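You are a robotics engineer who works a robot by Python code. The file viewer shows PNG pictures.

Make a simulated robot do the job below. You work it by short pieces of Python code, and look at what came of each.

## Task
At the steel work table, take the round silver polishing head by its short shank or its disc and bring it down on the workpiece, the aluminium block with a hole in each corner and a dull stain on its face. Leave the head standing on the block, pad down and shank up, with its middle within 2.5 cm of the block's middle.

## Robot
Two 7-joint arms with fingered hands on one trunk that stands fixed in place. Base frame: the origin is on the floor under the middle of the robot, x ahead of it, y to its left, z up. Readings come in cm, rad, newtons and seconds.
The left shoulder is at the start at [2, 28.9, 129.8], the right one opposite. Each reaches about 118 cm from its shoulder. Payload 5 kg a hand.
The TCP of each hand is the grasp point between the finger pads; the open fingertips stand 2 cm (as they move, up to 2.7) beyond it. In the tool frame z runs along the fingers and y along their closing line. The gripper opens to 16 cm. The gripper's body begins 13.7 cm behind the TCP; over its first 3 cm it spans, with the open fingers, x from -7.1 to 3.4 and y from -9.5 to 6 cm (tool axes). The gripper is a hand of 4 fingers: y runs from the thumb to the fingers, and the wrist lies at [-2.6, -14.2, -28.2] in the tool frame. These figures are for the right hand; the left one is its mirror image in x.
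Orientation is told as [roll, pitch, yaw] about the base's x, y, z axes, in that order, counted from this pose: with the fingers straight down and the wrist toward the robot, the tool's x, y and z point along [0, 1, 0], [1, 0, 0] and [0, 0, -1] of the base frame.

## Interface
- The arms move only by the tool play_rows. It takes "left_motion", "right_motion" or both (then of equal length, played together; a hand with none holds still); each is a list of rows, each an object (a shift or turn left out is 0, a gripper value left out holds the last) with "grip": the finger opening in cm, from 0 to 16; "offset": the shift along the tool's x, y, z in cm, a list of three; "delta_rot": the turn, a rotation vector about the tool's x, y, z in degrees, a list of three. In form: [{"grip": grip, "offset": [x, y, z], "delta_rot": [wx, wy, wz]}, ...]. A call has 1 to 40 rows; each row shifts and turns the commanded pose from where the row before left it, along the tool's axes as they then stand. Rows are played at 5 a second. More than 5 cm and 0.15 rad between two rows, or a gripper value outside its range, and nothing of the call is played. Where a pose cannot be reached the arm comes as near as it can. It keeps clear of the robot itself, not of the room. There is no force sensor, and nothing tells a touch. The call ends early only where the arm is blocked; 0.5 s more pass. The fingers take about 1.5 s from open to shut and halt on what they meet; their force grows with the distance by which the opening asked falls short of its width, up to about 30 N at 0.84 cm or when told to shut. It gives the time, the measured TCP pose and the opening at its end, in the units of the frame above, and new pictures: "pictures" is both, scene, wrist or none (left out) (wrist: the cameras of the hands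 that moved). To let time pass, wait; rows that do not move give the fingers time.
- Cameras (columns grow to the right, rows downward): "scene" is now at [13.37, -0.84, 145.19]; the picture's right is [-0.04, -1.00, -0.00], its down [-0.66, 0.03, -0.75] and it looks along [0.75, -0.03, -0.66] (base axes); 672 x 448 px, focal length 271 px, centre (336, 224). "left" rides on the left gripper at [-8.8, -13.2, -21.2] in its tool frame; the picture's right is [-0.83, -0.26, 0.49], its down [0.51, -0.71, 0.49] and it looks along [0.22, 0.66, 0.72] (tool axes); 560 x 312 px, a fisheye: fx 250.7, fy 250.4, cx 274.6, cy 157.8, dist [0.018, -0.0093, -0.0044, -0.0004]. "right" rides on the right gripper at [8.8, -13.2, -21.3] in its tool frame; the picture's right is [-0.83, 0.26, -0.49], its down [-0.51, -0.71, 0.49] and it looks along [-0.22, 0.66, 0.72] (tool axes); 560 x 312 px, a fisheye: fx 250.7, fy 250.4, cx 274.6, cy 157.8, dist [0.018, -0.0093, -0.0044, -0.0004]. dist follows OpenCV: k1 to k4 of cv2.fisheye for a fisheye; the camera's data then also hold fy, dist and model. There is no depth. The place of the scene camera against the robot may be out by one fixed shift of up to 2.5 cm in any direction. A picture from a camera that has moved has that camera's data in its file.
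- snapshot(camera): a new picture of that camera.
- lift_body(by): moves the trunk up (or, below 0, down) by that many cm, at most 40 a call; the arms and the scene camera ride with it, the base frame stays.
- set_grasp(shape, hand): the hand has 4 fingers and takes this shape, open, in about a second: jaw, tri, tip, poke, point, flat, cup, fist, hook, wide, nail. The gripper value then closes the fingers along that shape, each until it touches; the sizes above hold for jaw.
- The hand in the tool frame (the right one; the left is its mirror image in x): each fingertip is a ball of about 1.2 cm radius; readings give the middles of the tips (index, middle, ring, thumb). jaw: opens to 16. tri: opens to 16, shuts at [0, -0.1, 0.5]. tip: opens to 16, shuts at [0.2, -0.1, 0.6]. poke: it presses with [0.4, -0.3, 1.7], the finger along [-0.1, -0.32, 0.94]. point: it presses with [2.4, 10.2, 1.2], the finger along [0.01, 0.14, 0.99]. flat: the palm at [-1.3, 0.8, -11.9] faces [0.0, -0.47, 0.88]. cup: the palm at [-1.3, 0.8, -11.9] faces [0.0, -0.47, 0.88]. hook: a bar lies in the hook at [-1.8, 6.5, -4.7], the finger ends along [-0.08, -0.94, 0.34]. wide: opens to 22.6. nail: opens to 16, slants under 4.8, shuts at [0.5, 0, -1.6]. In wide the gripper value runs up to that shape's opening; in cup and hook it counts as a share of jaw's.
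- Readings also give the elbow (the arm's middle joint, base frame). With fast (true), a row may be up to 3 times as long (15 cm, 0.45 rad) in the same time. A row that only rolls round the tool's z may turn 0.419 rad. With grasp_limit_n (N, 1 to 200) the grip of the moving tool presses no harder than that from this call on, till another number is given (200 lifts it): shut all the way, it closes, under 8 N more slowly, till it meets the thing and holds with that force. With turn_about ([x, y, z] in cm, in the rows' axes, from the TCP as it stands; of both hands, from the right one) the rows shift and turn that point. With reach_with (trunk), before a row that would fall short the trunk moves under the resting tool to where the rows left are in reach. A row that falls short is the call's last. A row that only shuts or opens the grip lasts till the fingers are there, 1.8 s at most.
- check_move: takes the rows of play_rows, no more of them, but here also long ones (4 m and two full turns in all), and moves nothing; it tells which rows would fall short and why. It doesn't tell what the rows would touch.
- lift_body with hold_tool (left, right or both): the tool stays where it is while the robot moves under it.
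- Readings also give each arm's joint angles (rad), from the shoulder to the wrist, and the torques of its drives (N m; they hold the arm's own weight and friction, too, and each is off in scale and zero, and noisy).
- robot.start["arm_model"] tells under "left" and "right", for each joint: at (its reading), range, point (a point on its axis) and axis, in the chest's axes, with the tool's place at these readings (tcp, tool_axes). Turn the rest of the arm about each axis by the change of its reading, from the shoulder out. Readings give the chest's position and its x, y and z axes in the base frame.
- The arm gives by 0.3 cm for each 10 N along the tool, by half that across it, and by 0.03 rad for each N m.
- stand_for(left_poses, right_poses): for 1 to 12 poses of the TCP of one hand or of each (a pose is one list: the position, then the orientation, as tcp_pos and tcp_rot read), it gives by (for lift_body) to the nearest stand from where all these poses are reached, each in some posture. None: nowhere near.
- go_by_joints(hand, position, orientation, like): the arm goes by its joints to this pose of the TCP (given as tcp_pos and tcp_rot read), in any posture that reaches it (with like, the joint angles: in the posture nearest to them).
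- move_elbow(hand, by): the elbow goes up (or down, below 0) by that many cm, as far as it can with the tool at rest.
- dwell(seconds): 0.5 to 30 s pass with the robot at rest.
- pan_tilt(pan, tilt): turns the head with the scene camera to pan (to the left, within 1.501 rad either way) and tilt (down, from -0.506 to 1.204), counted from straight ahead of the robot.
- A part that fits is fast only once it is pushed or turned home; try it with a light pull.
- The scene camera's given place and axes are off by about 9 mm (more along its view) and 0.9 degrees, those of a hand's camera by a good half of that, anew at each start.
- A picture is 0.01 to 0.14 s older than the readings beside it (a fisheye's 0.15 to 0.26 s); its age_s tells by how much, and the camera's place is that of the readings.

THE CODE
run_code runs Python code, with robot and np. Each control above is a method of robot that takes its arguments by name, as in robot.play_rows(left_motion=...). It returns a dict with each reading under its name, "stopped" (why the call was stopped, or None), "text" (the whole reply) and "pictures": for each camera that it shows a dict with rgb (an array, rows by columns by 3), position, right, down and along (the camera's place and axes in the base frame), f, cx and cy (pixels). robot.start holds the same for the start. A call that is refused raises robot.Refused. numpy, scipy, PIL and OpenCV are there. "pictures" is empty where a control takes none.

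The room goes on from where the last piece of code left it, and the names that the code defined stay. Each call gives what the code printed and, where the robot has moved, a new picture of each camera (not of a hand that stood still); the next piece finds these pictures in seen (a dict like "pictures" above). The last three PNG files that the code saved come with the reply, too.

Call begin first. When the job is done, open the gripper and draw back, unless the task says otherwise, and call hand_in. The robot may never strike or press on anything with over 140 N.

Request:
begin()

```text
The code runs in /workdir/runs/start0.
time_s: 0.0
left_tcp_pos: [67.29, 1.34, 114.09]
left_tcp_rot: [0.003, 0.003, 0.001]
left_opening: 15.96
left_shape: jaw
left_fingertips: [[-1.11, 9.07, 0.55], [1.85, 9.19, 0.6], [4.8, 9.37, 0.0], [0.04, -9.28, 0.3]]
left_joint angles: [2.505, 0.134, 0.742, 1.854, 1.679, 0.747, -1.59]
left_joint torques: [42.34, 8.2, 11.89, -15.82, -2.62, -0.56, -0.07]
left_elbow: [30.63, 32.36, 164.33]
right_tcp_pos: [58.16, -63.13, 103.86]
right_tcp_rot: [0.002, 0.001, 0.0]
right_opening: 15.98
right_shape: jaw
right_fingertips: [[1.13, 9.13, 0.45], [-1.86, 9.21, 0.6], [-4.88, 9.3, -0.01], [0.03, -9.31, 0.31]]
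right_joint angles: [2.363, 0.082, -0.894, 1.925, -1.456, 0.878, 1.141]
right_joint torques: [30.79, -19.22, -8.33, -13.23, 2.48, 1.39, -0.08]
right_elbow: [34.67, -35.18, 159.87]
trunk travel left (down, up): [-30.0, 39.0]
chest position: [0.91, -0.18, 129.78]
chest axes: [[1.0, 0.0, -0.0072], [0.0, 1.0, 0.0026], [0.0072, -0.0026, 1.0]]
head pan, tilt: [-0.04, 0.712]
at 0 s; pictures: scene, right, left
```

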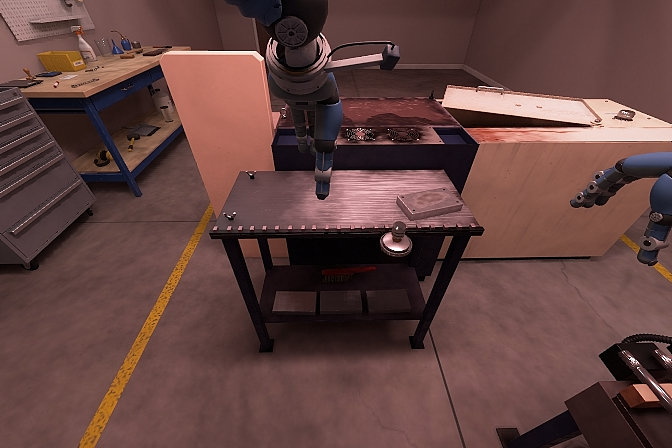

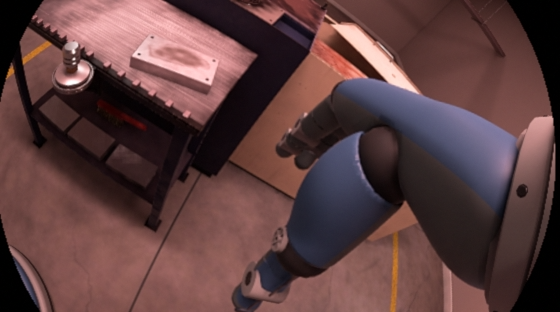

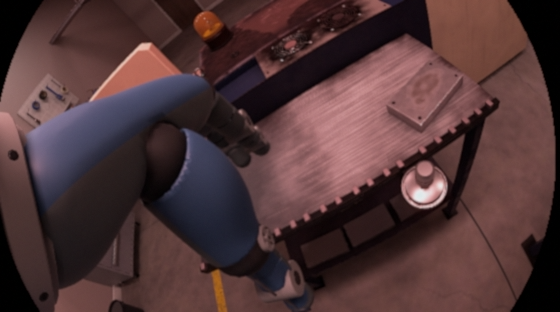

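```python
from PIL import Image
import cv2
P=robot.start["pictures"]
for k,v in P.items():
    print(k,{a:b for a,b in v.items() if a!='rgb'})
def crop(p,box,s,name):
    im=Image.fromarray(p['rgb']).crop(box); im=im.resize((im.width*s,im.height*s),Image.BICUBIC); im.save(name)
crop(P['scene'],(340,160,500,280),6,'a.png')
crop(P['right'],(20,10,240,130),5,'b.png')
crop(P['left'],(350,40,520,230),5,'c.png')
print(robot.start.keys())
print(robot.start['arm_model'])
```

```text
scene {'position': array([ 13.37,  -0.84, 145.19]), 'right': array([-0.0404, -0.9992, -0.0023]), 'down': array([-0.6586,  0.0284, -0.752 ]), 'along': array([ 0.7514, -0.0288, -0.6592]), 'f': 271.4, 'cx': 336.0, 'cy': 224.0, 'age_s': 0.022}
right {'position': array([ 44.8 , -54.19, 125.12]), 'right': array([ 0.259 , -0.8358,  0.4841]), 'down': array([-0.7096, -0.5046, -0.4916]), 'along': array([ 0.6552, -0.2162, -0.7239]), 'f': 250.7, 'cx': 274.6, 'cy': 157.8, 'fy': 250.4, 'dist': array([ 0.018 , -0.0093, -0.0044, -0.0004]), 'model': 'fisheye', 'age_s': 0.244}
left {'position': array([ 54.14,  -7.54, 135.21]), 'right': array([-0.2594, -0.8344, -0.4862]), 'down': array([-0.7106,  0.5059, -0.489 ]), 'along': array([ 0.6541,  0.2187, -0.7242]), 'f': 250.7, 'cx': 274.6, 'cy': 157.8, 'fy': 250.4, 'dist': array([ 0.018 , -0.0093, -0.0044, -0.0004]), 'model': 'fisheye', 'age_s': 0.19}
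dict_keys(['stopped', 'text', 'time_s', 'left_tcp_pos', 'left_tcp_rot', 'left_opening', 'left_shape', 'left_fingertips', 'left_joint angles', 'left_joint torques', 'left_elbow', 'right_tcp_pos', 'right_tcp_rot', 'right_opening', 'right_shape', 'right_fingertips', 'right_joint angles', 'right_joint torques', 'right_elbow', 'trunk travel left (down, up)', 'chest position', 'chest axes', 'head pan, tilt', 'pictures', 'arm_model'])
{'left': {'at': [2.50385, 0.13404, 0.74089, 1.85371, 1.67866, 0.7463, -1.59017], 'range': [[-1.15192, 2.96706], [-0.40143, 2.56563], [-2.56563, 2.56563], [0.03491, 2.51327], [-2.86234, 2.86234], [-2.00713, 2.00713], [-3.00197, 3.00197]], 'point': [[1.06, 21.16, 0.05], [1.06, 29.25, 0.03], [8.9, 31.07, 10.76], [29.44, 33.0, 34.56], [38.09, 23.8, 29.35], [51.0, 4.68, 13.37], [54.37, 4.67, 9.02]], 'axis': [[0.0, -1.0, 0.0026], [-0.8078, 0.0016, 0.5895], [-0.5842, -0.1357, -0.8002], [0.4871, 0.7299, -0.4795], [-0.4602, 0.6812, 0.5694], [0.7904, 0.0222, 0.6122], [-0.6124, 0.0033, 0.7905]], 'slides': [False, False, False, False, False, False, False], 'tcp': [65.62, 1.93, -14.62], 'tool_axes': [[-0.0003, 1.0, -0.0043], [0.9999, 0.0003, 0.0134], [0.0134, -0.0043, -0.9999]]}, 'right': {'at': [2.36265, 0.08186, -0.89378, 1.9251, -1.45526, 0.87773, 1.14092], 'range': [[-1.15192, 2.96706], [-0.40143, 2.56563], [-2.56563, 2.56563], [0.03491, 2.51327], [-2.86234, 2.86234], [-2.00713, 2.00713], [-3.00197, 3.00197]], 'point': [[1.06, -20.48, 0.16], [1.06, -28.57, 0.18], [10.39, -29.64, 9.76], [33.55, -34.83, 30.46], [38.12, -45.3, 22.98], [42.0, -65.01, 3.38], [45.37, -65.03, -0.97]], 'axis': [[0.0, -1.0, 0.0026], [0.7167, -0.0018, -0.6974], [0.6951, -0.0798, 0.7145], [0.5943, 0.623, -0.5086], [0.1383, -0.7022, -0.6985], [0.7184, -0.4144, 0.5588], [0.6128, -0.0032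, -0.7902]], 'slides': [False, False, False, False, False, False, False], 'tcp': [56.63, -62.49, -24.63], 'tool_axes': [[-0.0002, 1.0, -0.0041], [0.9999, 0.0002, 0.0138], [0.0138, -0.0041, -0.9999]]}}
at 0 s; pictures: a.png, b.png, c.png
```

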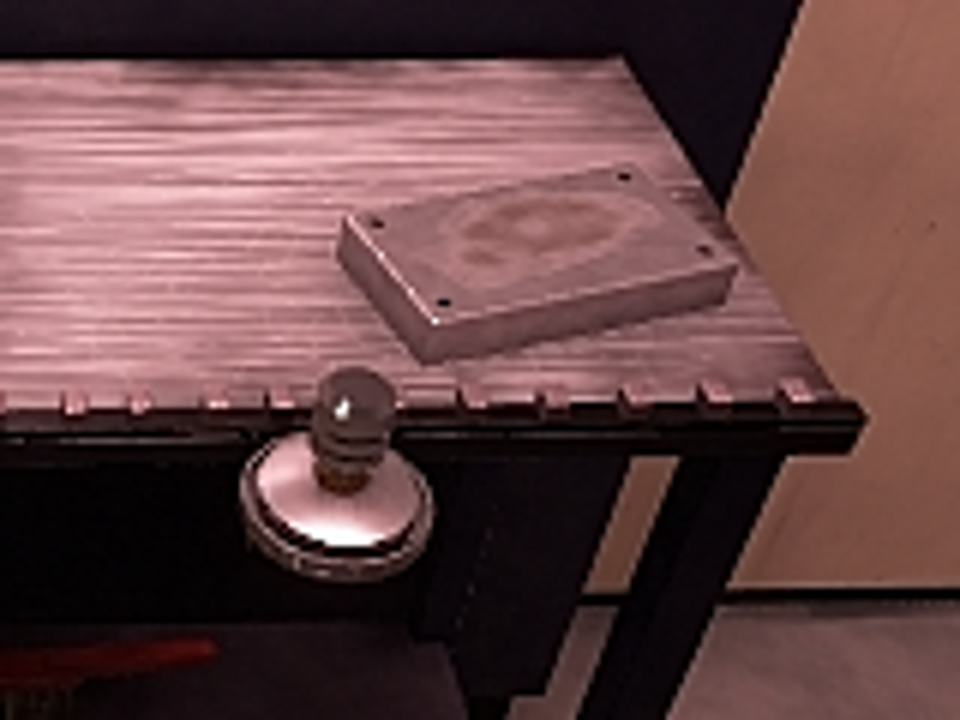

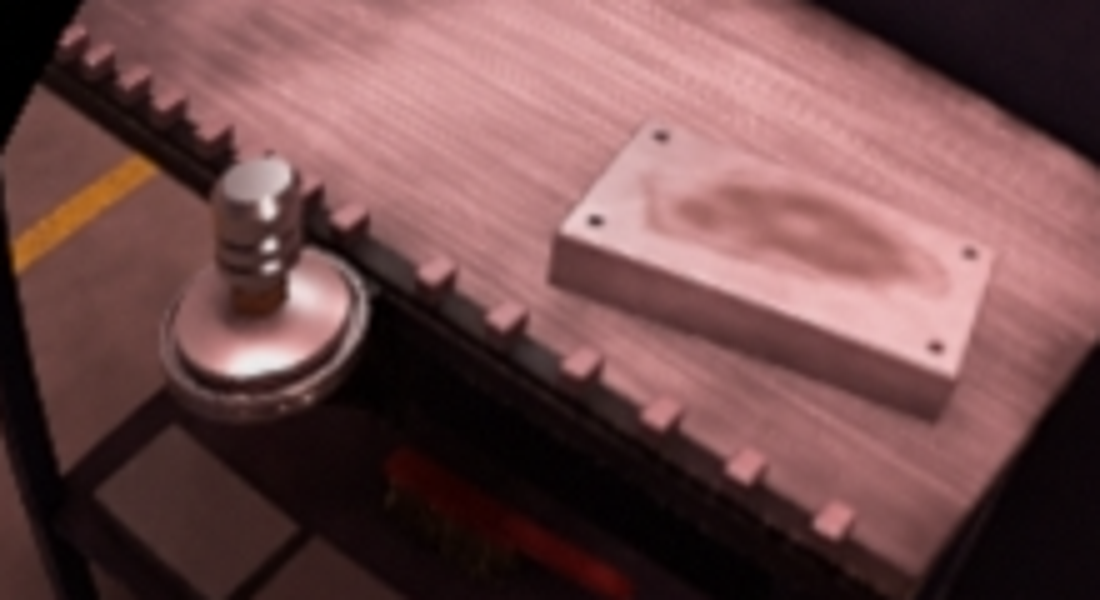

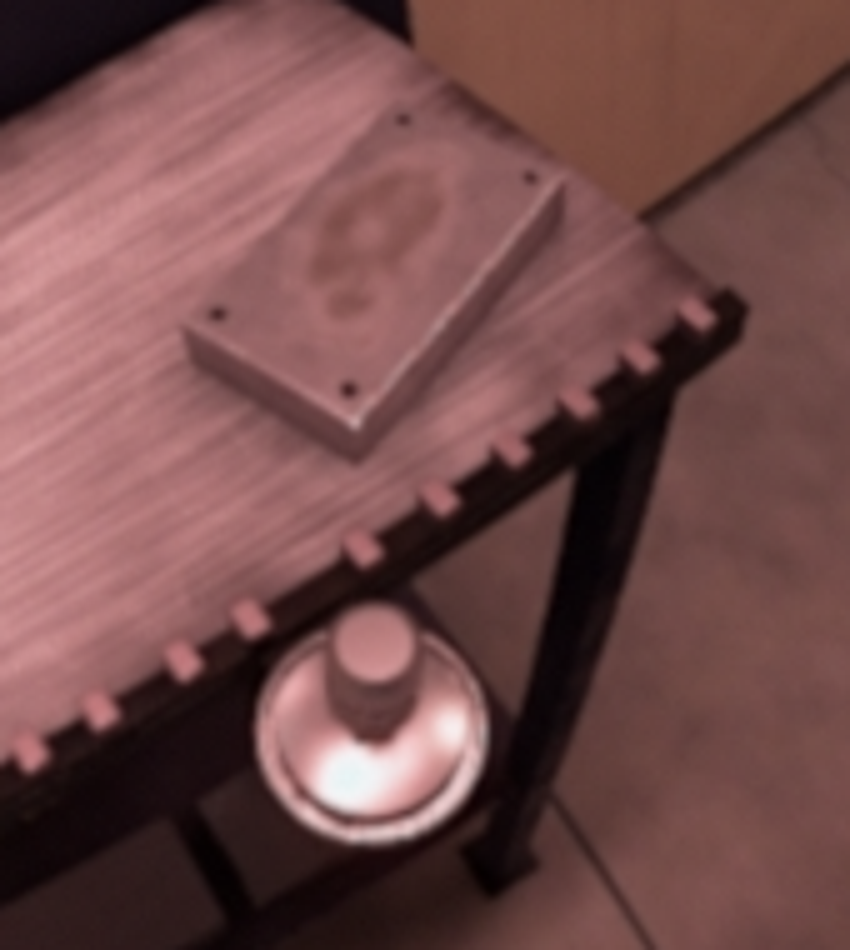

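```python
def ray(p,u,v):
    if p.get('model')=='fisheye':
        K=np.array([[p['f'],0,p['cx']],[0,p['fy'],p['cy']],[0,0,1.]])
        xy=cv2.fisheye.undistortPoints(np.array([[[u,v]]],float),K,np.array(p['dist'],float))[0,0]
    else:
        xy=[(u-p['cx'])/p['f'],(v-p['cy'])/p['f']]
    d=xy[0]*np.array(p['right'])+xy[1]*np.array(p['down'])+np.array(p['along'])
    return np.array(p['position'],float),d/np.linalg.norm(d)
def proj(p,X):
    X=np.atleast_2d(X)-p['position']
    c=np.stack([X@p['right'],X@p['down'],X@p['along']],1)
    if p.get('model')=='fisheye':
        r=np.hypot(c[:,0],c[:,1]); th=np.arctan2(r,c[:,2]); k=p['dist']
        td=th*(1+k[0]*th**2+k[1]*th**4+k[2]*th**6+k[3]*th**8)
        return np.stack([p['cx']+p['f']*td*c[:,0]/r,p['cy']+p['fy']*td*c[:,1]/r],1)
    return np.stack([p['cx']+p['f']*c[:,0]/c[:,2],p['cy']+p['f']*c[:,1]/c[:,2]],1)
def tri(obs):
    A=np.zeros((3,3));b=np.zeros(3);R=[]
    for p,u,v in obs:
        o,d=ray(p,u,v);M=np.eye(3)-np.outer(d,d);A+=M;b+=M@o;R.append((o,M))
    X=np.linalg.solve(A,b)
    return X.round(2),[round(np.linalg.norm(M@(X-o)),2) for o,M in R]
def onz(p,u,v,z):
    o,d=ray(p,u,v);return (o+d*(z-o[2])/d[2]).round(2)
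S=lambda x,y:(P['scene'],340+x/6-.5,160+y/6-.5)
Rr=lambda x,y:(P['right'],20+x/5-.5,10+y/5-.5)
L=lambda x,y:(P['left'],350+x/5-.5,40+y/5-.5)
for n,o in dict(top=[S(356,394),Rr(255,181),L(374,640)],h1=[S(377,223),Rr(660,135),L(218,314)],h2=[S(443,302),Rr(595,220),L(349,389)],h3=[S(704,250),Rr(935,346),L(531,178)],h4=[S(624,177),Rr(970,253),L(403,119)],
  cornerbottom=[S(427,364),Rr(551,282),L(357,462)],cornertop=[S(436,323),Rr(557,234),L(357,424)],ring=[S(338,500),Rr(266,330),L(372,733)]).items():
    print(n,tri(o),tri(o[1:]))
```

```text
top (array([ 70.63, -20.26,  94.25]), [np.float64(0.7), np.float64(0.28), np.float64(0.69)]) (array([ 70.95, -19.79,  94.09]), [np.float64(0.31), np.float64(0.31)])
h1 (array([ 90.72, -26.31,  89.22]), [np.float64(0.92), np.float64(0.44), np.float64(0.89)]) (array([ 91.48, -25.72,  88.48]), [np.float64(0.32), np.float64(0.32)])
h2 (array([ 83.32, -28.42,  89.16]), [np.float64(0.83), np.float64(0.38), np.float64(0.8)]) (array([ 83.88, -27.91,  88.58]), [np.float64(0.31), np.float64(0.31)])
h3 (array([ 87.65, -44.47,  89.02]), [np.float64(1.07), np.float64(0.5), np.float64(0.94)]) (array([ 88.4 , -44.06,  88.34]), [np.float64(0.36), np.float64(0.36)])
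h4 (array([ 95.27, -42.39,  88.93]), [np.float64(1.12), np.float64(0.58), np.float64(1.0)]) (array([ 96.19, -41.95,  88.17]), [np.float64(0.42), np.float64(0.42)])
cornerbottom (array([ 81.73, -27.62,  86.08]), [np.float64(0.9), np.float64(0.39), np.float64(0.88)]) (array([ 82.33, -27.06,  85.41]), [np.float64(0.33), np.float64(0.33)])
cornertop (array([ 81.69, -27.64,  88.96]), [np.float64(0.84), np.float64(0.43), np.float64(0.83)]) (array([ 82.24, -27.11,  88.33]), [np.float64(0.35), np.float64(0.35)])
ring (array([ 70.56, -20.34,  86.87]), [np.float64(0.74), np.float64(0.22), np.float64(0.73)]) (array([ 70.92, -19.78,  86.31]), [np.float64(0.19), np.float64(0.19)])
at 0 s; pictures: none, as the robot has not moved
```

```python
from scipy.spatial.transform import Rotation as Rot
R0=np.array([[0,1,0],[1,0,0],[0,0,-1.]]).T
def Rm(rpy): return Rot.from_euler('xyz',rpy).as_matrix()@R0
last=robot.start
def rows_to(hand,pos,rpy=None,step=3.0,rstep=0.1,grip=None,st=None,n=None):
    st=st or last
    p=np.array(st[hand+'_tcp_pos'],float);R=Rm(st[hand+'_tcp_rot'])
    Rt=R if rpy is None else Rm(rpy)
    rv=Rot.from_matrix(R.T@Rt).as_rotvec();d=np.array(pos,float)-p
    n=n or max(1,int(np.ceil(max(np.linalg.norm(d)/step,np.linalg.norm(rv)/rstep))))
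    rows=[]
    for i in range(n):
        r={'offset':(R.T@d/n).tolist(),'delta_rot':np.degrees(rv/n).tolist()}
        if grip is not None:r['grip']=grip
        rows.append(r);R=R@Rot.from_rotvec(rv/n).as_matrix()
    return rows
def show(r,hand):
    print('t',r['time_s'],'stopped',r['stopped'],hand,r[hand+'_tcp_pos'],r[hand+'_tcp_rot'],'open',r[hand+'_opening'],'elbow',r[hand+'_elbow'],'q',r[hand+'_joint angles'])
def go(hand,pos,rpy=None,pictures='none',**k):
    global last
    extra={a:k.pop(a) for a in ['grasp_limit_n'] if a in k}
    rows=rows_to(hand,pos,rpy,**k)
    last=robot.play_rows(**{hand+'_motion':rows},pictures=pictures,**extra);show(last,hand);return last
print(robot.check_move(left_motion=rows_to('left',[62,22,112],[0,0,-0.5]))['text'])
print(robot.check_move(right_motion=rows_to('right',[66,-30,106],[0,0,0]))['text'])
```

```text
every row is in reach
left fingertips at the last pose, as now bent (base frame): [[69.3, 16.8, 111.6], [70.8, 19.3, 111.5], [72.3, 21.8, 112.1], [53.7, 26.6, 111.7]]
every row is in reach
right fingertips at the last pose, as now bent (base frame): [[74.9, -28.7, 105.7], [75.0, -31.7, 105.6], [75.1, -34.6, 106.2], [56.5, -29.8, 105.9]]
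at 0 s; pictures: scene
```

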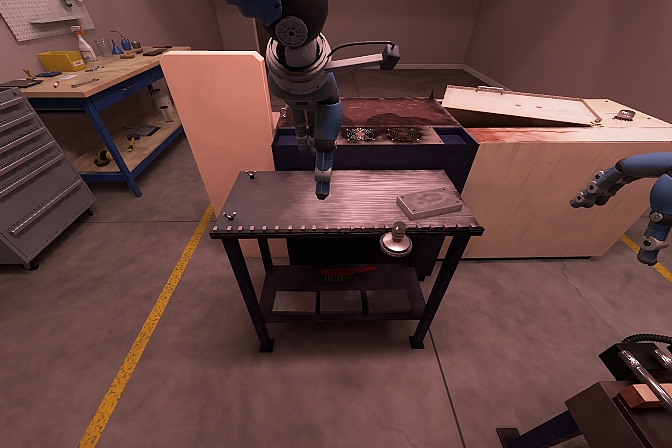

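```python
go('left',[62,22,112],[0,0,-0.5])
go('right',[68,-32,104],[0,0,0])
```

```text
t 3.1 stopped None left [61.81, 22.04, 112.13] [0.003, -0.003, -0.501] open 15.96 elbow [22.41, 58.04, 157.19] q [2.583, 0.747, 0.559, 2.101, 1.676, 0.534, -2.475]
t 6.1 stopped None right [68.01, -31.73, 104.16] [-0.001, 0.002, -0.001] open 15.99 elbow [29.68, -21.51, 164.54] q [2.545, -0.182, -0.267, 2.032, -1.197, 0.333, 1.264]
at 6 s; pictures: scene, right, left
```

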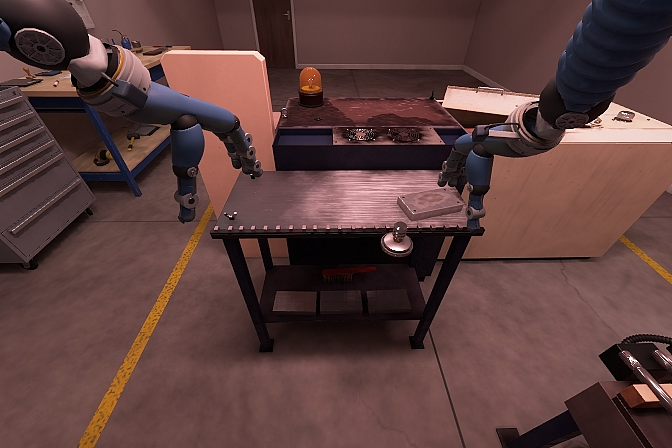

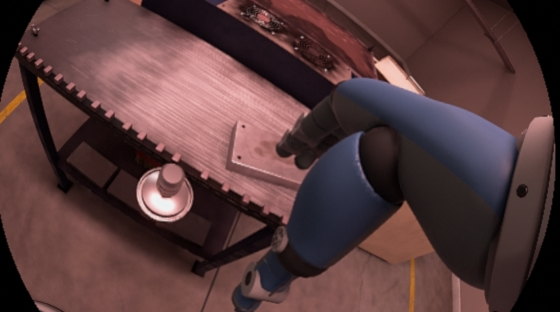

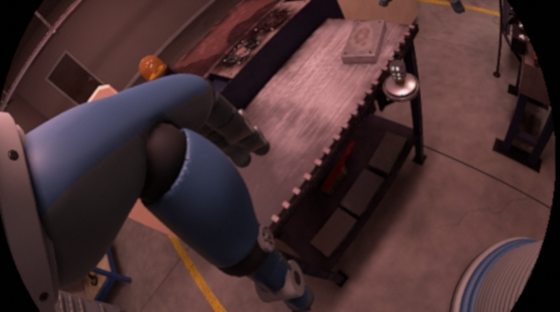

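```python
V1=seen['right'];VL1=seen['left']
crop(V1,(120,110,300,240),6,'a.png')
r=go('right',[56,-36,94],[0,0,0],pictures='wrist')
V2=r['pictures']['right']
uv=proj(V2,[70.9,-19.9,90])[0];print(uv)
box2=(int(uv[0])-70,int(uv[1])-60,int(uv[0])+110,int(uv[1])+60);print(box2)
crop(V2,box2,6,'b.png')
```

```text
t 8.7 stopped None right [56.11, -36.29, 94.05] [-0.004, -0.005, -0.003] open 15.99 elbow [34.59, -22.2, 159.61] q [2.382, -0.185, -0.393, 2.32, -0.672, 0.7, 0.665]
[197.76396611  81.22431355]
(127, 21, 307, 141)
at 9 s; pictures: scene, right, a.png, b.png
```

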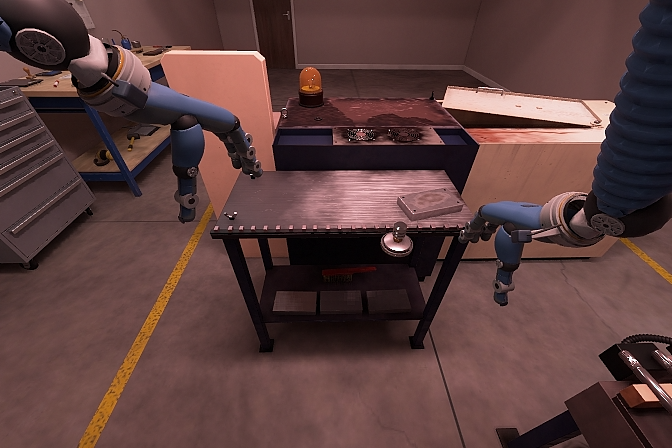

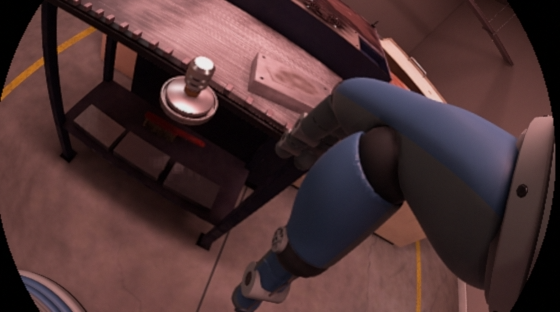

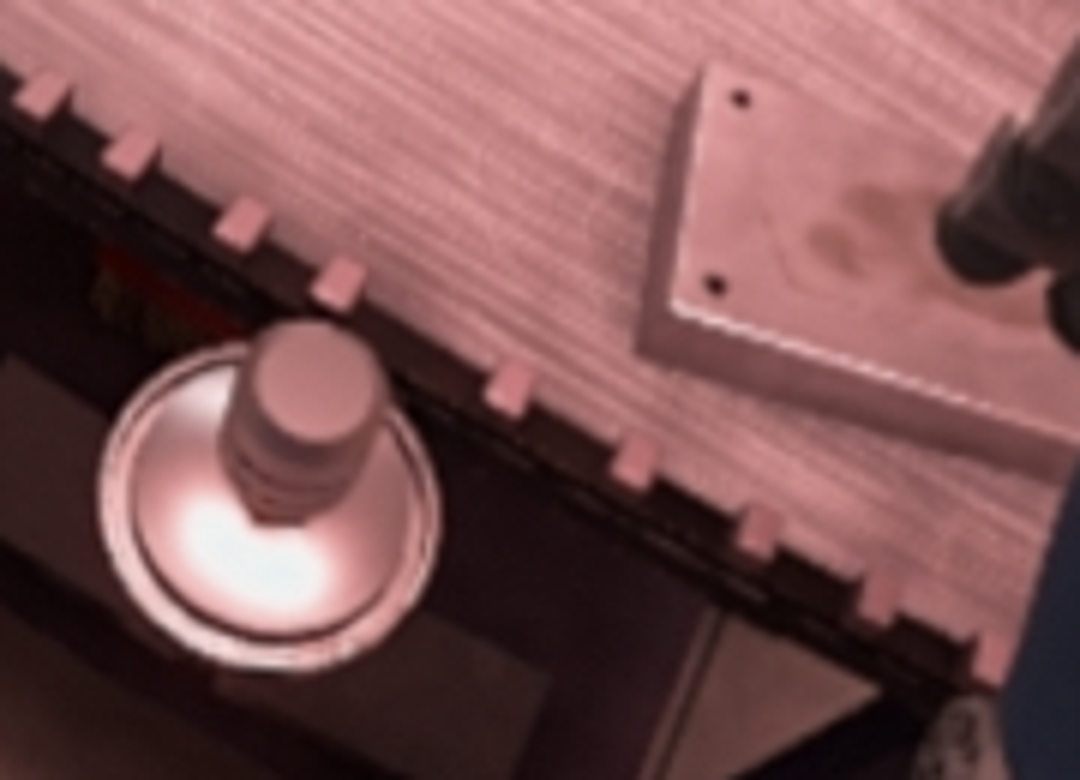

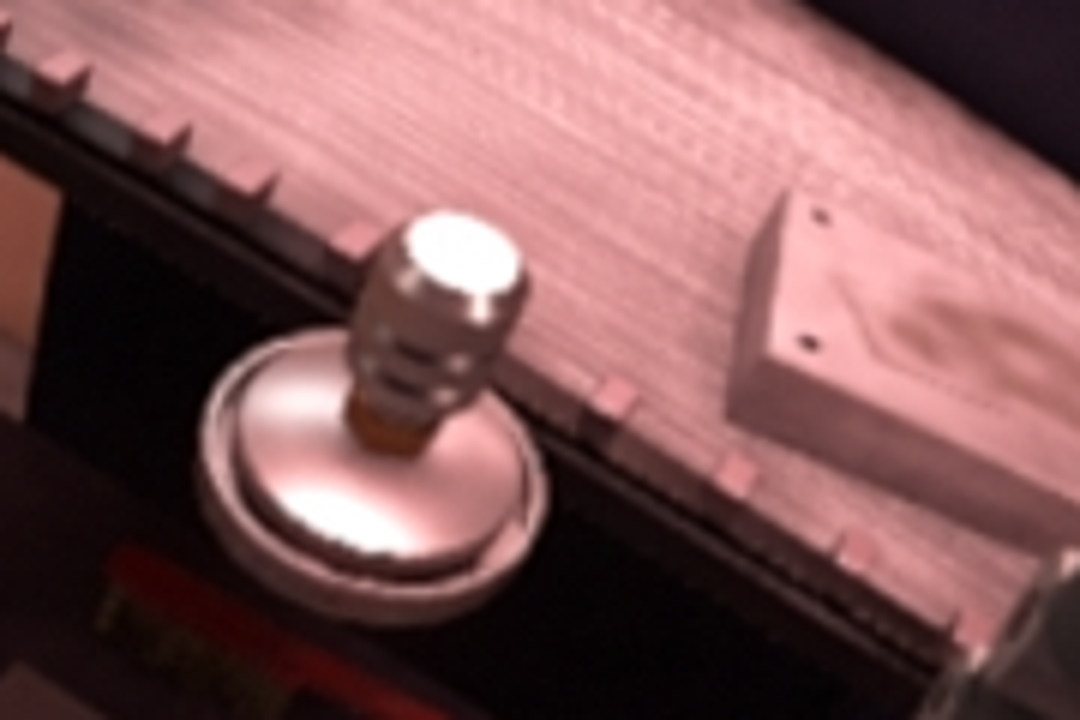

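```python
A=lambda x,y:(V1,120+x/6-.5,110+y/6-.5)
B=lambda x,y:(V2,127+x/6-.5,21+y/6-.5)
obs=dict(top=[Rr(255,181),A(313,381),B(464,252)],h1=[Rr(660,135),A(740,98),B(821,216)],h2=[Rr(595,220),A(715,285),B(809,342)],
 cb=[Rr(551,282),A(637,350),B(727,415)],ct=[Rr(557,234),A(675,305),B(768,358)])
for n,o in obs.items(): print(n,tri(o))
def circ(c,r,z,n=60):
    t=np.linspace(0,2*np.pi,n);return np.stack([c[0]+r*np.cos(t),c[1]+r*np.sin(t),z+0*t],1)
def overlay(p,box,s,curves,name):
    im=np.array(Image.fromarray(p['rgb']).crop(box).resize(((box[2]-box[0])*s,(box[3]-box[1])*s),Image.BICUBIC))
    for c in curves:
        uv=(proj(p,c)+.5-np.array(box[:2]))*s
        for q in uv: cv2.circle(im,(int(q[0]),int(q[1])),1,(0,255,0),-1)
    Image.fromarray(im).save(name)
c=tri(obs['top'])[0]
cur=[circ(c,1.2,c[2]),circ(c,1.5,c[2]-.5),circ(c,1.5,c[2]-3),circ(c,4,87),circ(c,4.7,86.3)]
overlay(V1,(120,140,220,240),8,cur,'a.png');overlay(V2,(147,41,247,141),8,cur,'b.png')
last=robot.set_grasp(shape='tri',hand='right');print(last['right_fingertips'])
for g in (8,5,3):
    last=robot.play_rows(right_motion=[{'grip':g}]);print(g,last['right_opening'],last['right_fingertips'])
```

```text
top (array([ 70.98, -19.44,  93.61]), [np.float64(0.09), np.float64(0.15), np.float64(0.22)])
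h1 (array([ 91.61, -25.47,  87.87]), [np.float64(0.12), np.float64(0.09), np.float64(0.2)])
h2 (array([ 83.97, -27.62,  87.94]), [np.float64(0.12), np.float64(0.09), np.float64(0.17)])
cb (array([ 82.52, -26.67,  84.68]), [np.float64(0.06), np.float64(0.11), np.float64(0.15)])
ct (array([ 82.52, -26.77,  87.61]), [np.float64(0.13), np.float64(0.18), np.float64(0.23)])
[[1.56, 9.1, 0.51], [-1.5, 9.15, 0.53], [-4.57, -1.12, -8.1], [0.03, -9.31, 0.31]]
8 7.9 [[1.53, 5.13, 0.53], [-1.54, 5.2, 0.58], [-4.4, -1.05, -8.68], [0.0, -5.31, 0.38]]
5 4.86 [[1.52, 3.72, 0.68], [-1.46, 3.66, 0.57], [-4.56, -1.12, -8.73], [-0.02, -3.86, 0.52]]
3 2.82 [[1.5, 2.74, 0.57], [-1.53, 2.71, 0.61], [-4.56, -1.12, -8.73], [-0.02, -2.77, 0.45]]
at 15 s; pictures: scene, right, a.png, b.png
```

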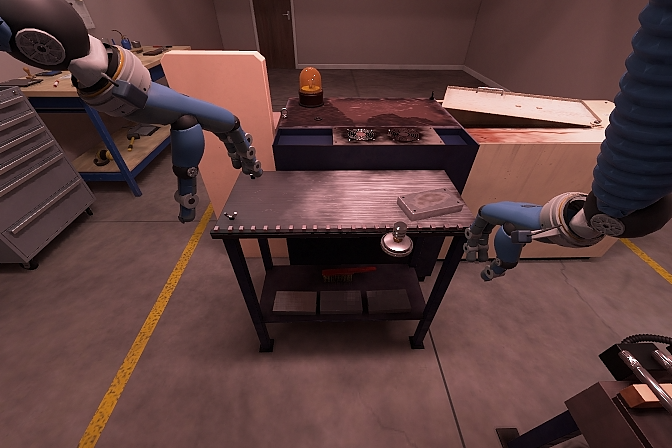

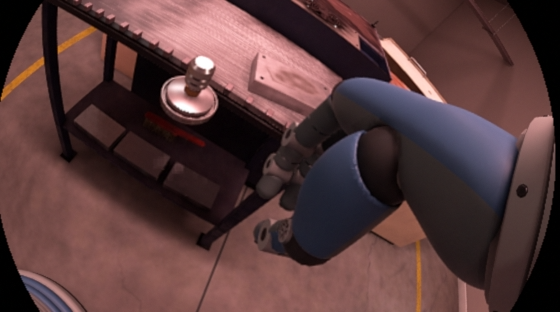

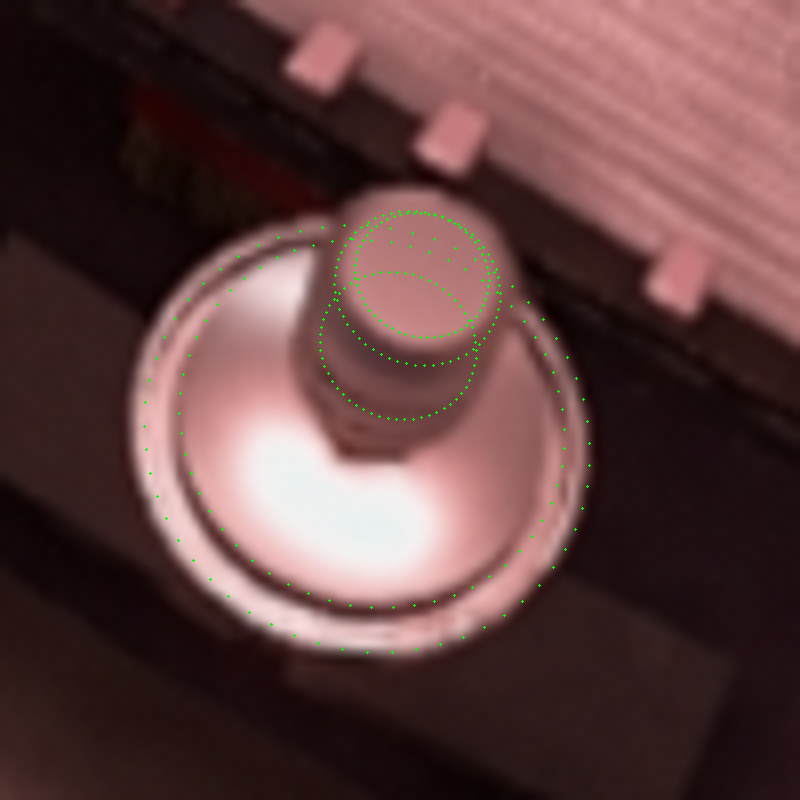

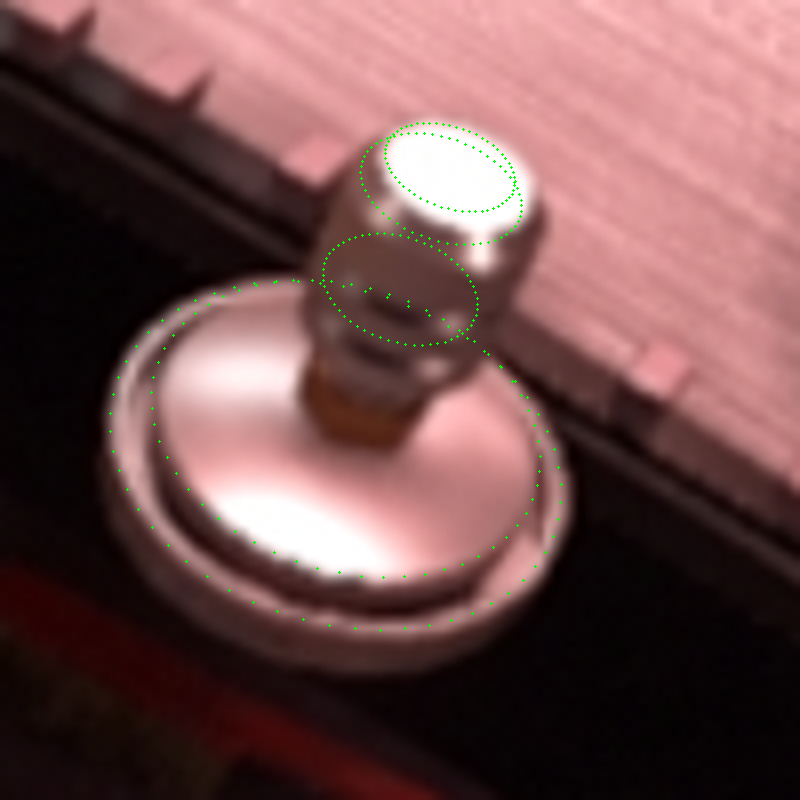

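```python
V3=seen['right']
def tips(st,hand='right'):
    return np.array(st[hand+'_tcp_pos'])+np.array(st[hand+'_fingertips'])@Rm(st[hand+'_tcp_rot']).T
def ball(p,c,r=1.2):
    d=c-p['position'];d/=np.linalg.norm(d);a=np.cross(d,[0,0,1.]);a/=np.linalg.norm(a);b=np.cross(d,a)
    t=np.linspace(0,2*np.pi,40);return c+r*(np.outer(np.cos(t),a)+np.outer(np.sin(t),b))
overlay(V3,(220,150,340,270),7,[ball(V3,t) for t in tips(last)],'a.png')
go('right',[58,-32,100],[0,0,0],grip=9)
r=go('right',[70.8,-19.6,99],[0,0,0],step=2.5)
last=robot.dwell(seconds=0.6);show(last,'right')
V4=robot.snapshot(camera='right')['pictures']['right']
VL=robot.snapshot(camera='left')['pictures']['left']
overlay(V4,(180,130,340,312),5,[ball(V4,t) for t in tips(last)]+[circ(c,1.4,c[2]),circ(c,4,87)],'b.png')
overlay(VL,(350,20,450,120),8,[ball(VL,t) for t in tips(last)]+[circ(c,1.4,c[2])],'c.png')
```

```text
t 15.8 stopped None right [58.0, -32.0, 100.09] [0.002, -0.001, 0.002] open 8.87 elbow [28.49, -21.05, 164.94] q [2.567, -0.197, -0.278, 2.304, -0.752, 0.497, 0.778]
t 18.0 stopped None right [70.84, -19.54, 99.0] [0.001, 0.003, 0.002] open 8.87 elbow [32.18, -17.7, 161.22] q [2.461, -0.255, -0.042, 1.946, -0.63, 0.178, 0.86]
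t 18.6 stopped None right [70.88, -19.55, 99.02] [0.001, 0.001, 0.001] open 8.87 elbow [31.84, -17.72, 161.52] q [2.461, -0.257, -0.045, 1.948, -0.628, 0.183, 0.862]
at 19 s; pictures: scene, right, a.png, b.png, c.png
```

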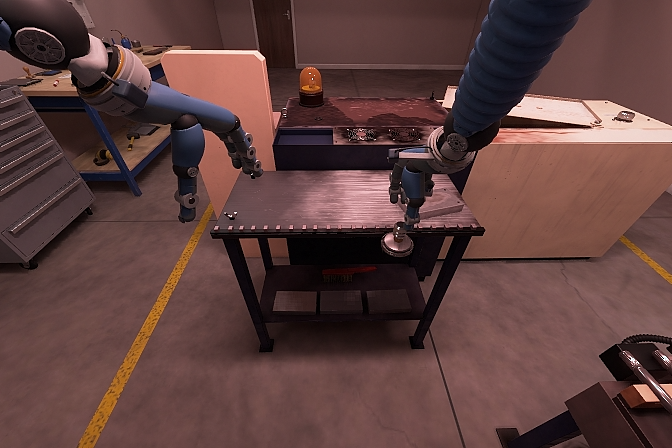

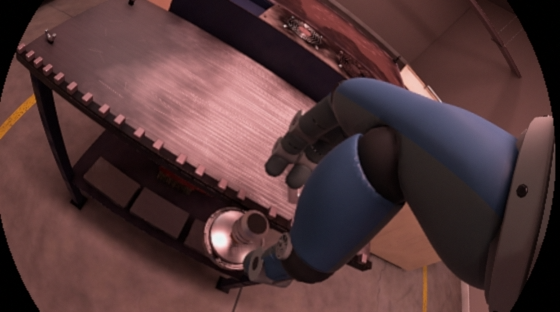

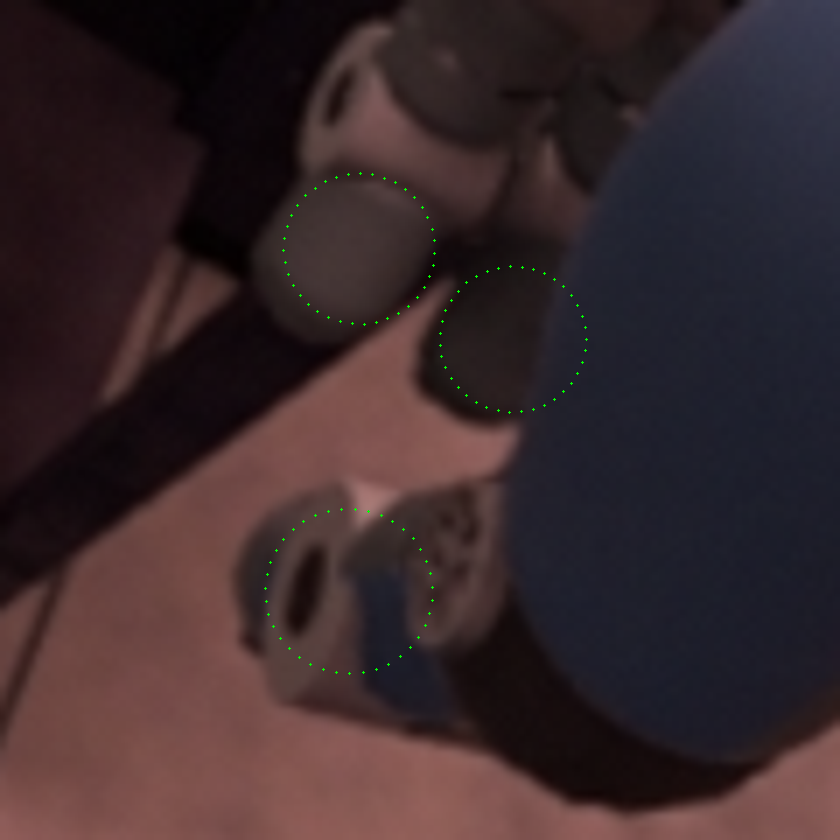

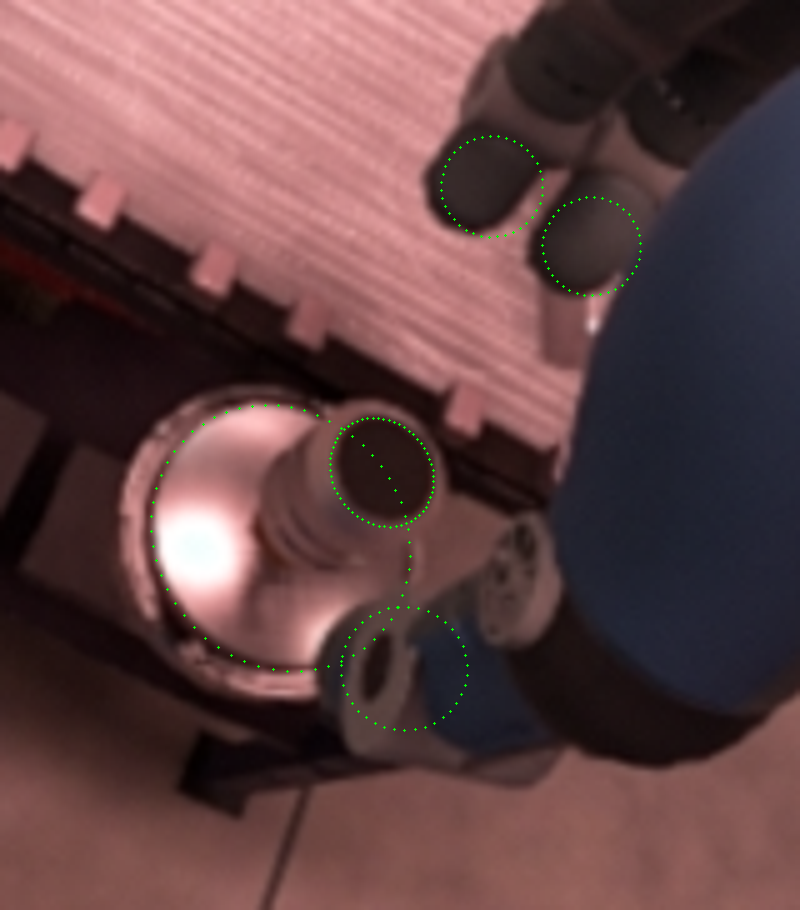

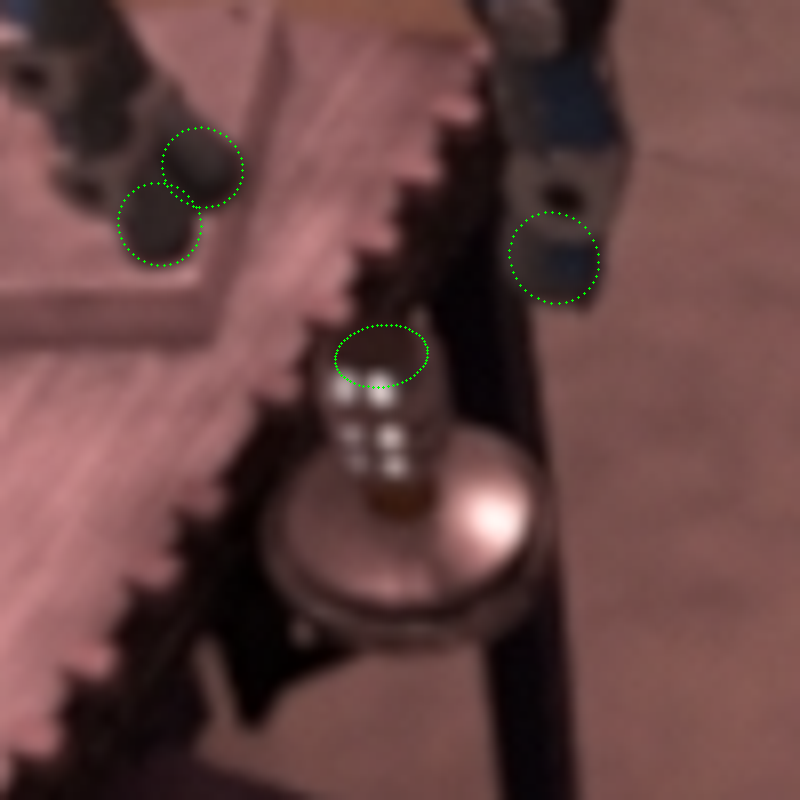

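```python
r=go('right',[70.82,-19.7,92.0],[0,0,0],step=1.2)
last=robot.dwell(seconds=0.6);show(last,'right');print(last['right_joint torques'])
V5=robot.snapshot(camera='right')['pictures']['right']
VL=robot.snapshot(camera='left')['pictures']['left']
overlay(V5,(200,130,340,290),6,[ball(V5,t) for t in tips(last)]+[circ(c,1.4,c[2]),circ(c,4,87)],'b.png')
crop(VL,(350,20,450,120),8,'c.png')
```

```text
t 20.3 stopped None right [70.58, -19.82, 92.08] [0.003, 0.001, 0.001] open 8.87 elbow [35.6, -15.35, 156.57] q [2.318, -0.319, -0.103, 1.936, -0.471, 0.307, 0.761]
t 20.9 stopped None right [70.61, -19.83, 92.08] [0.001, 0.001, 0.001] open 8.87 elbow [35.74, -15.01, 156.45] q [2.316, -0.319, -0.105, 1.934, -0.469, 0.307, 0.761]
[36.24, 1.85, -6.57, -11.23, 1.08, 2.47, 0.14]
at 21 s; pictures: scene, right, b.png, c.png
```

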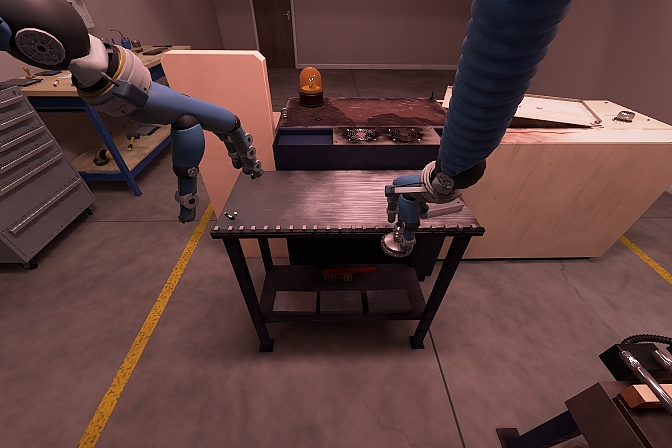

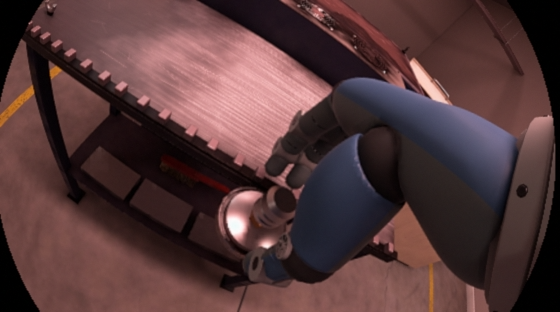

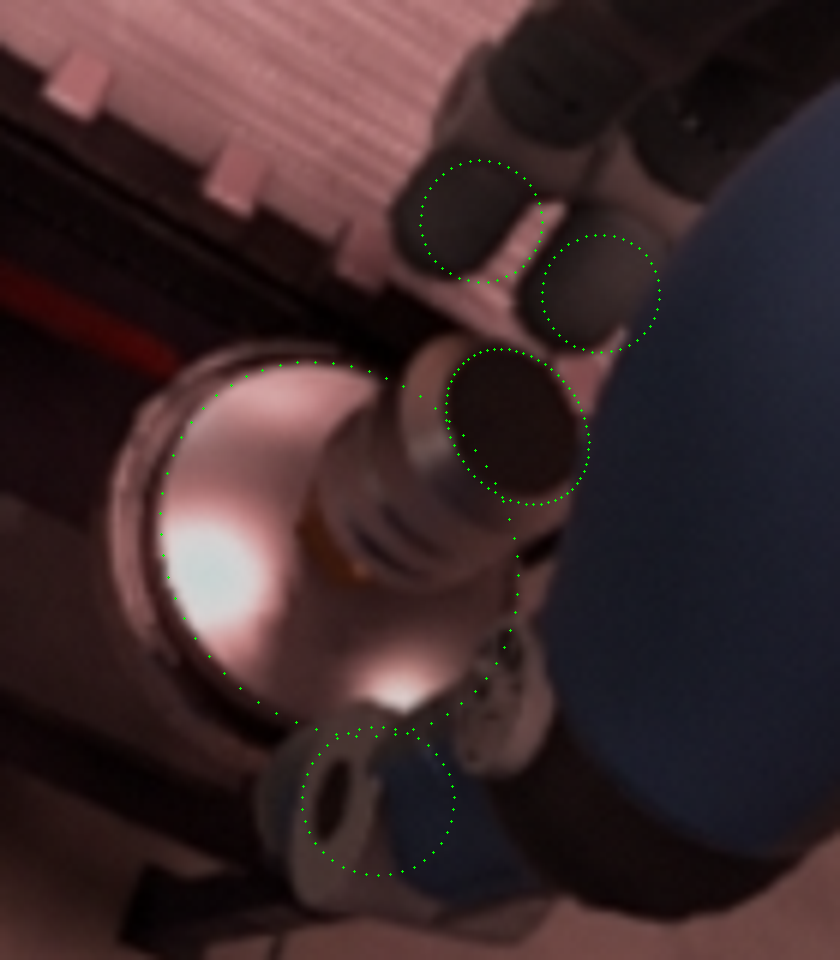

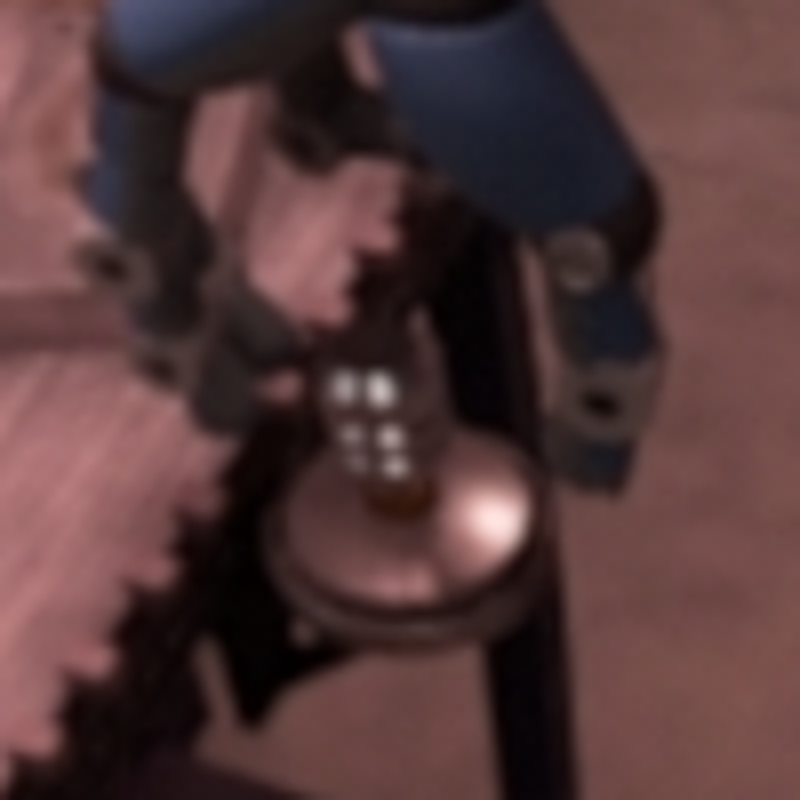

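```python
r=go('right',[70.85,-19.72,92.0],[0,0,0],grip=6)
last=robot.play_rows(right_motion=[{'grip':4.8},{}]);show(last,'right')
last=robot.play_rows(right_motion=[{'grip':0},{},{}],grasp_limit_n=15);show(last,'right');print(last['right_fingertips'],last['right_joint torques'])
V6=robot.snapshot(camera='right')['pictures']['right']
VL=robot.snapshot(camera='left')['pictures']['left']
overlay(V6,(200,130,340,290),6,[circ(c,1.4,c[2]),circ(c,4,87)],'b.png')
crop(VL,(350,20,450,120),8,'c.png')
```

```text
t 21.8 stopped None right [70.82, -19.59, 91.88] [0.001, 0.001, 0.001] open 6.08 elbow [35.68, -15.4, 156.14] q [2.314, -0.314, -0.098, 1.925, -0.456, 0.298, 0.744]
t 22.9 stopped None right [70.81, -19.6, 91.86] [0.001, 0.001, 0.001] open 4.7 elbow [35.75, -15.66, 156.08] q [2.313, -0.314, -0.099, 1.925, -0.456, 0.3, 0.744]
t 25.9 stopped None right [70.79, -19.68, 91.9] [0.001, 0.001, 0.001] open 2.86 elbow [35.74, -15.21, 156.2] q [2.313, -0.316, -0.099, 1.927, -0.454, 0.302, 0.744]
[[1.5, 2.65, 0.57], [-1.5, 3.0, 0.64], [-4.56, -0.61, -10.3], [0.06, -2.26, 0.32]] [38.65, 0.85, -6.0, -12.94, 1.14, 2.57, 0.12]
at 26 s; pictures: scene, right, b.png, c.png
```

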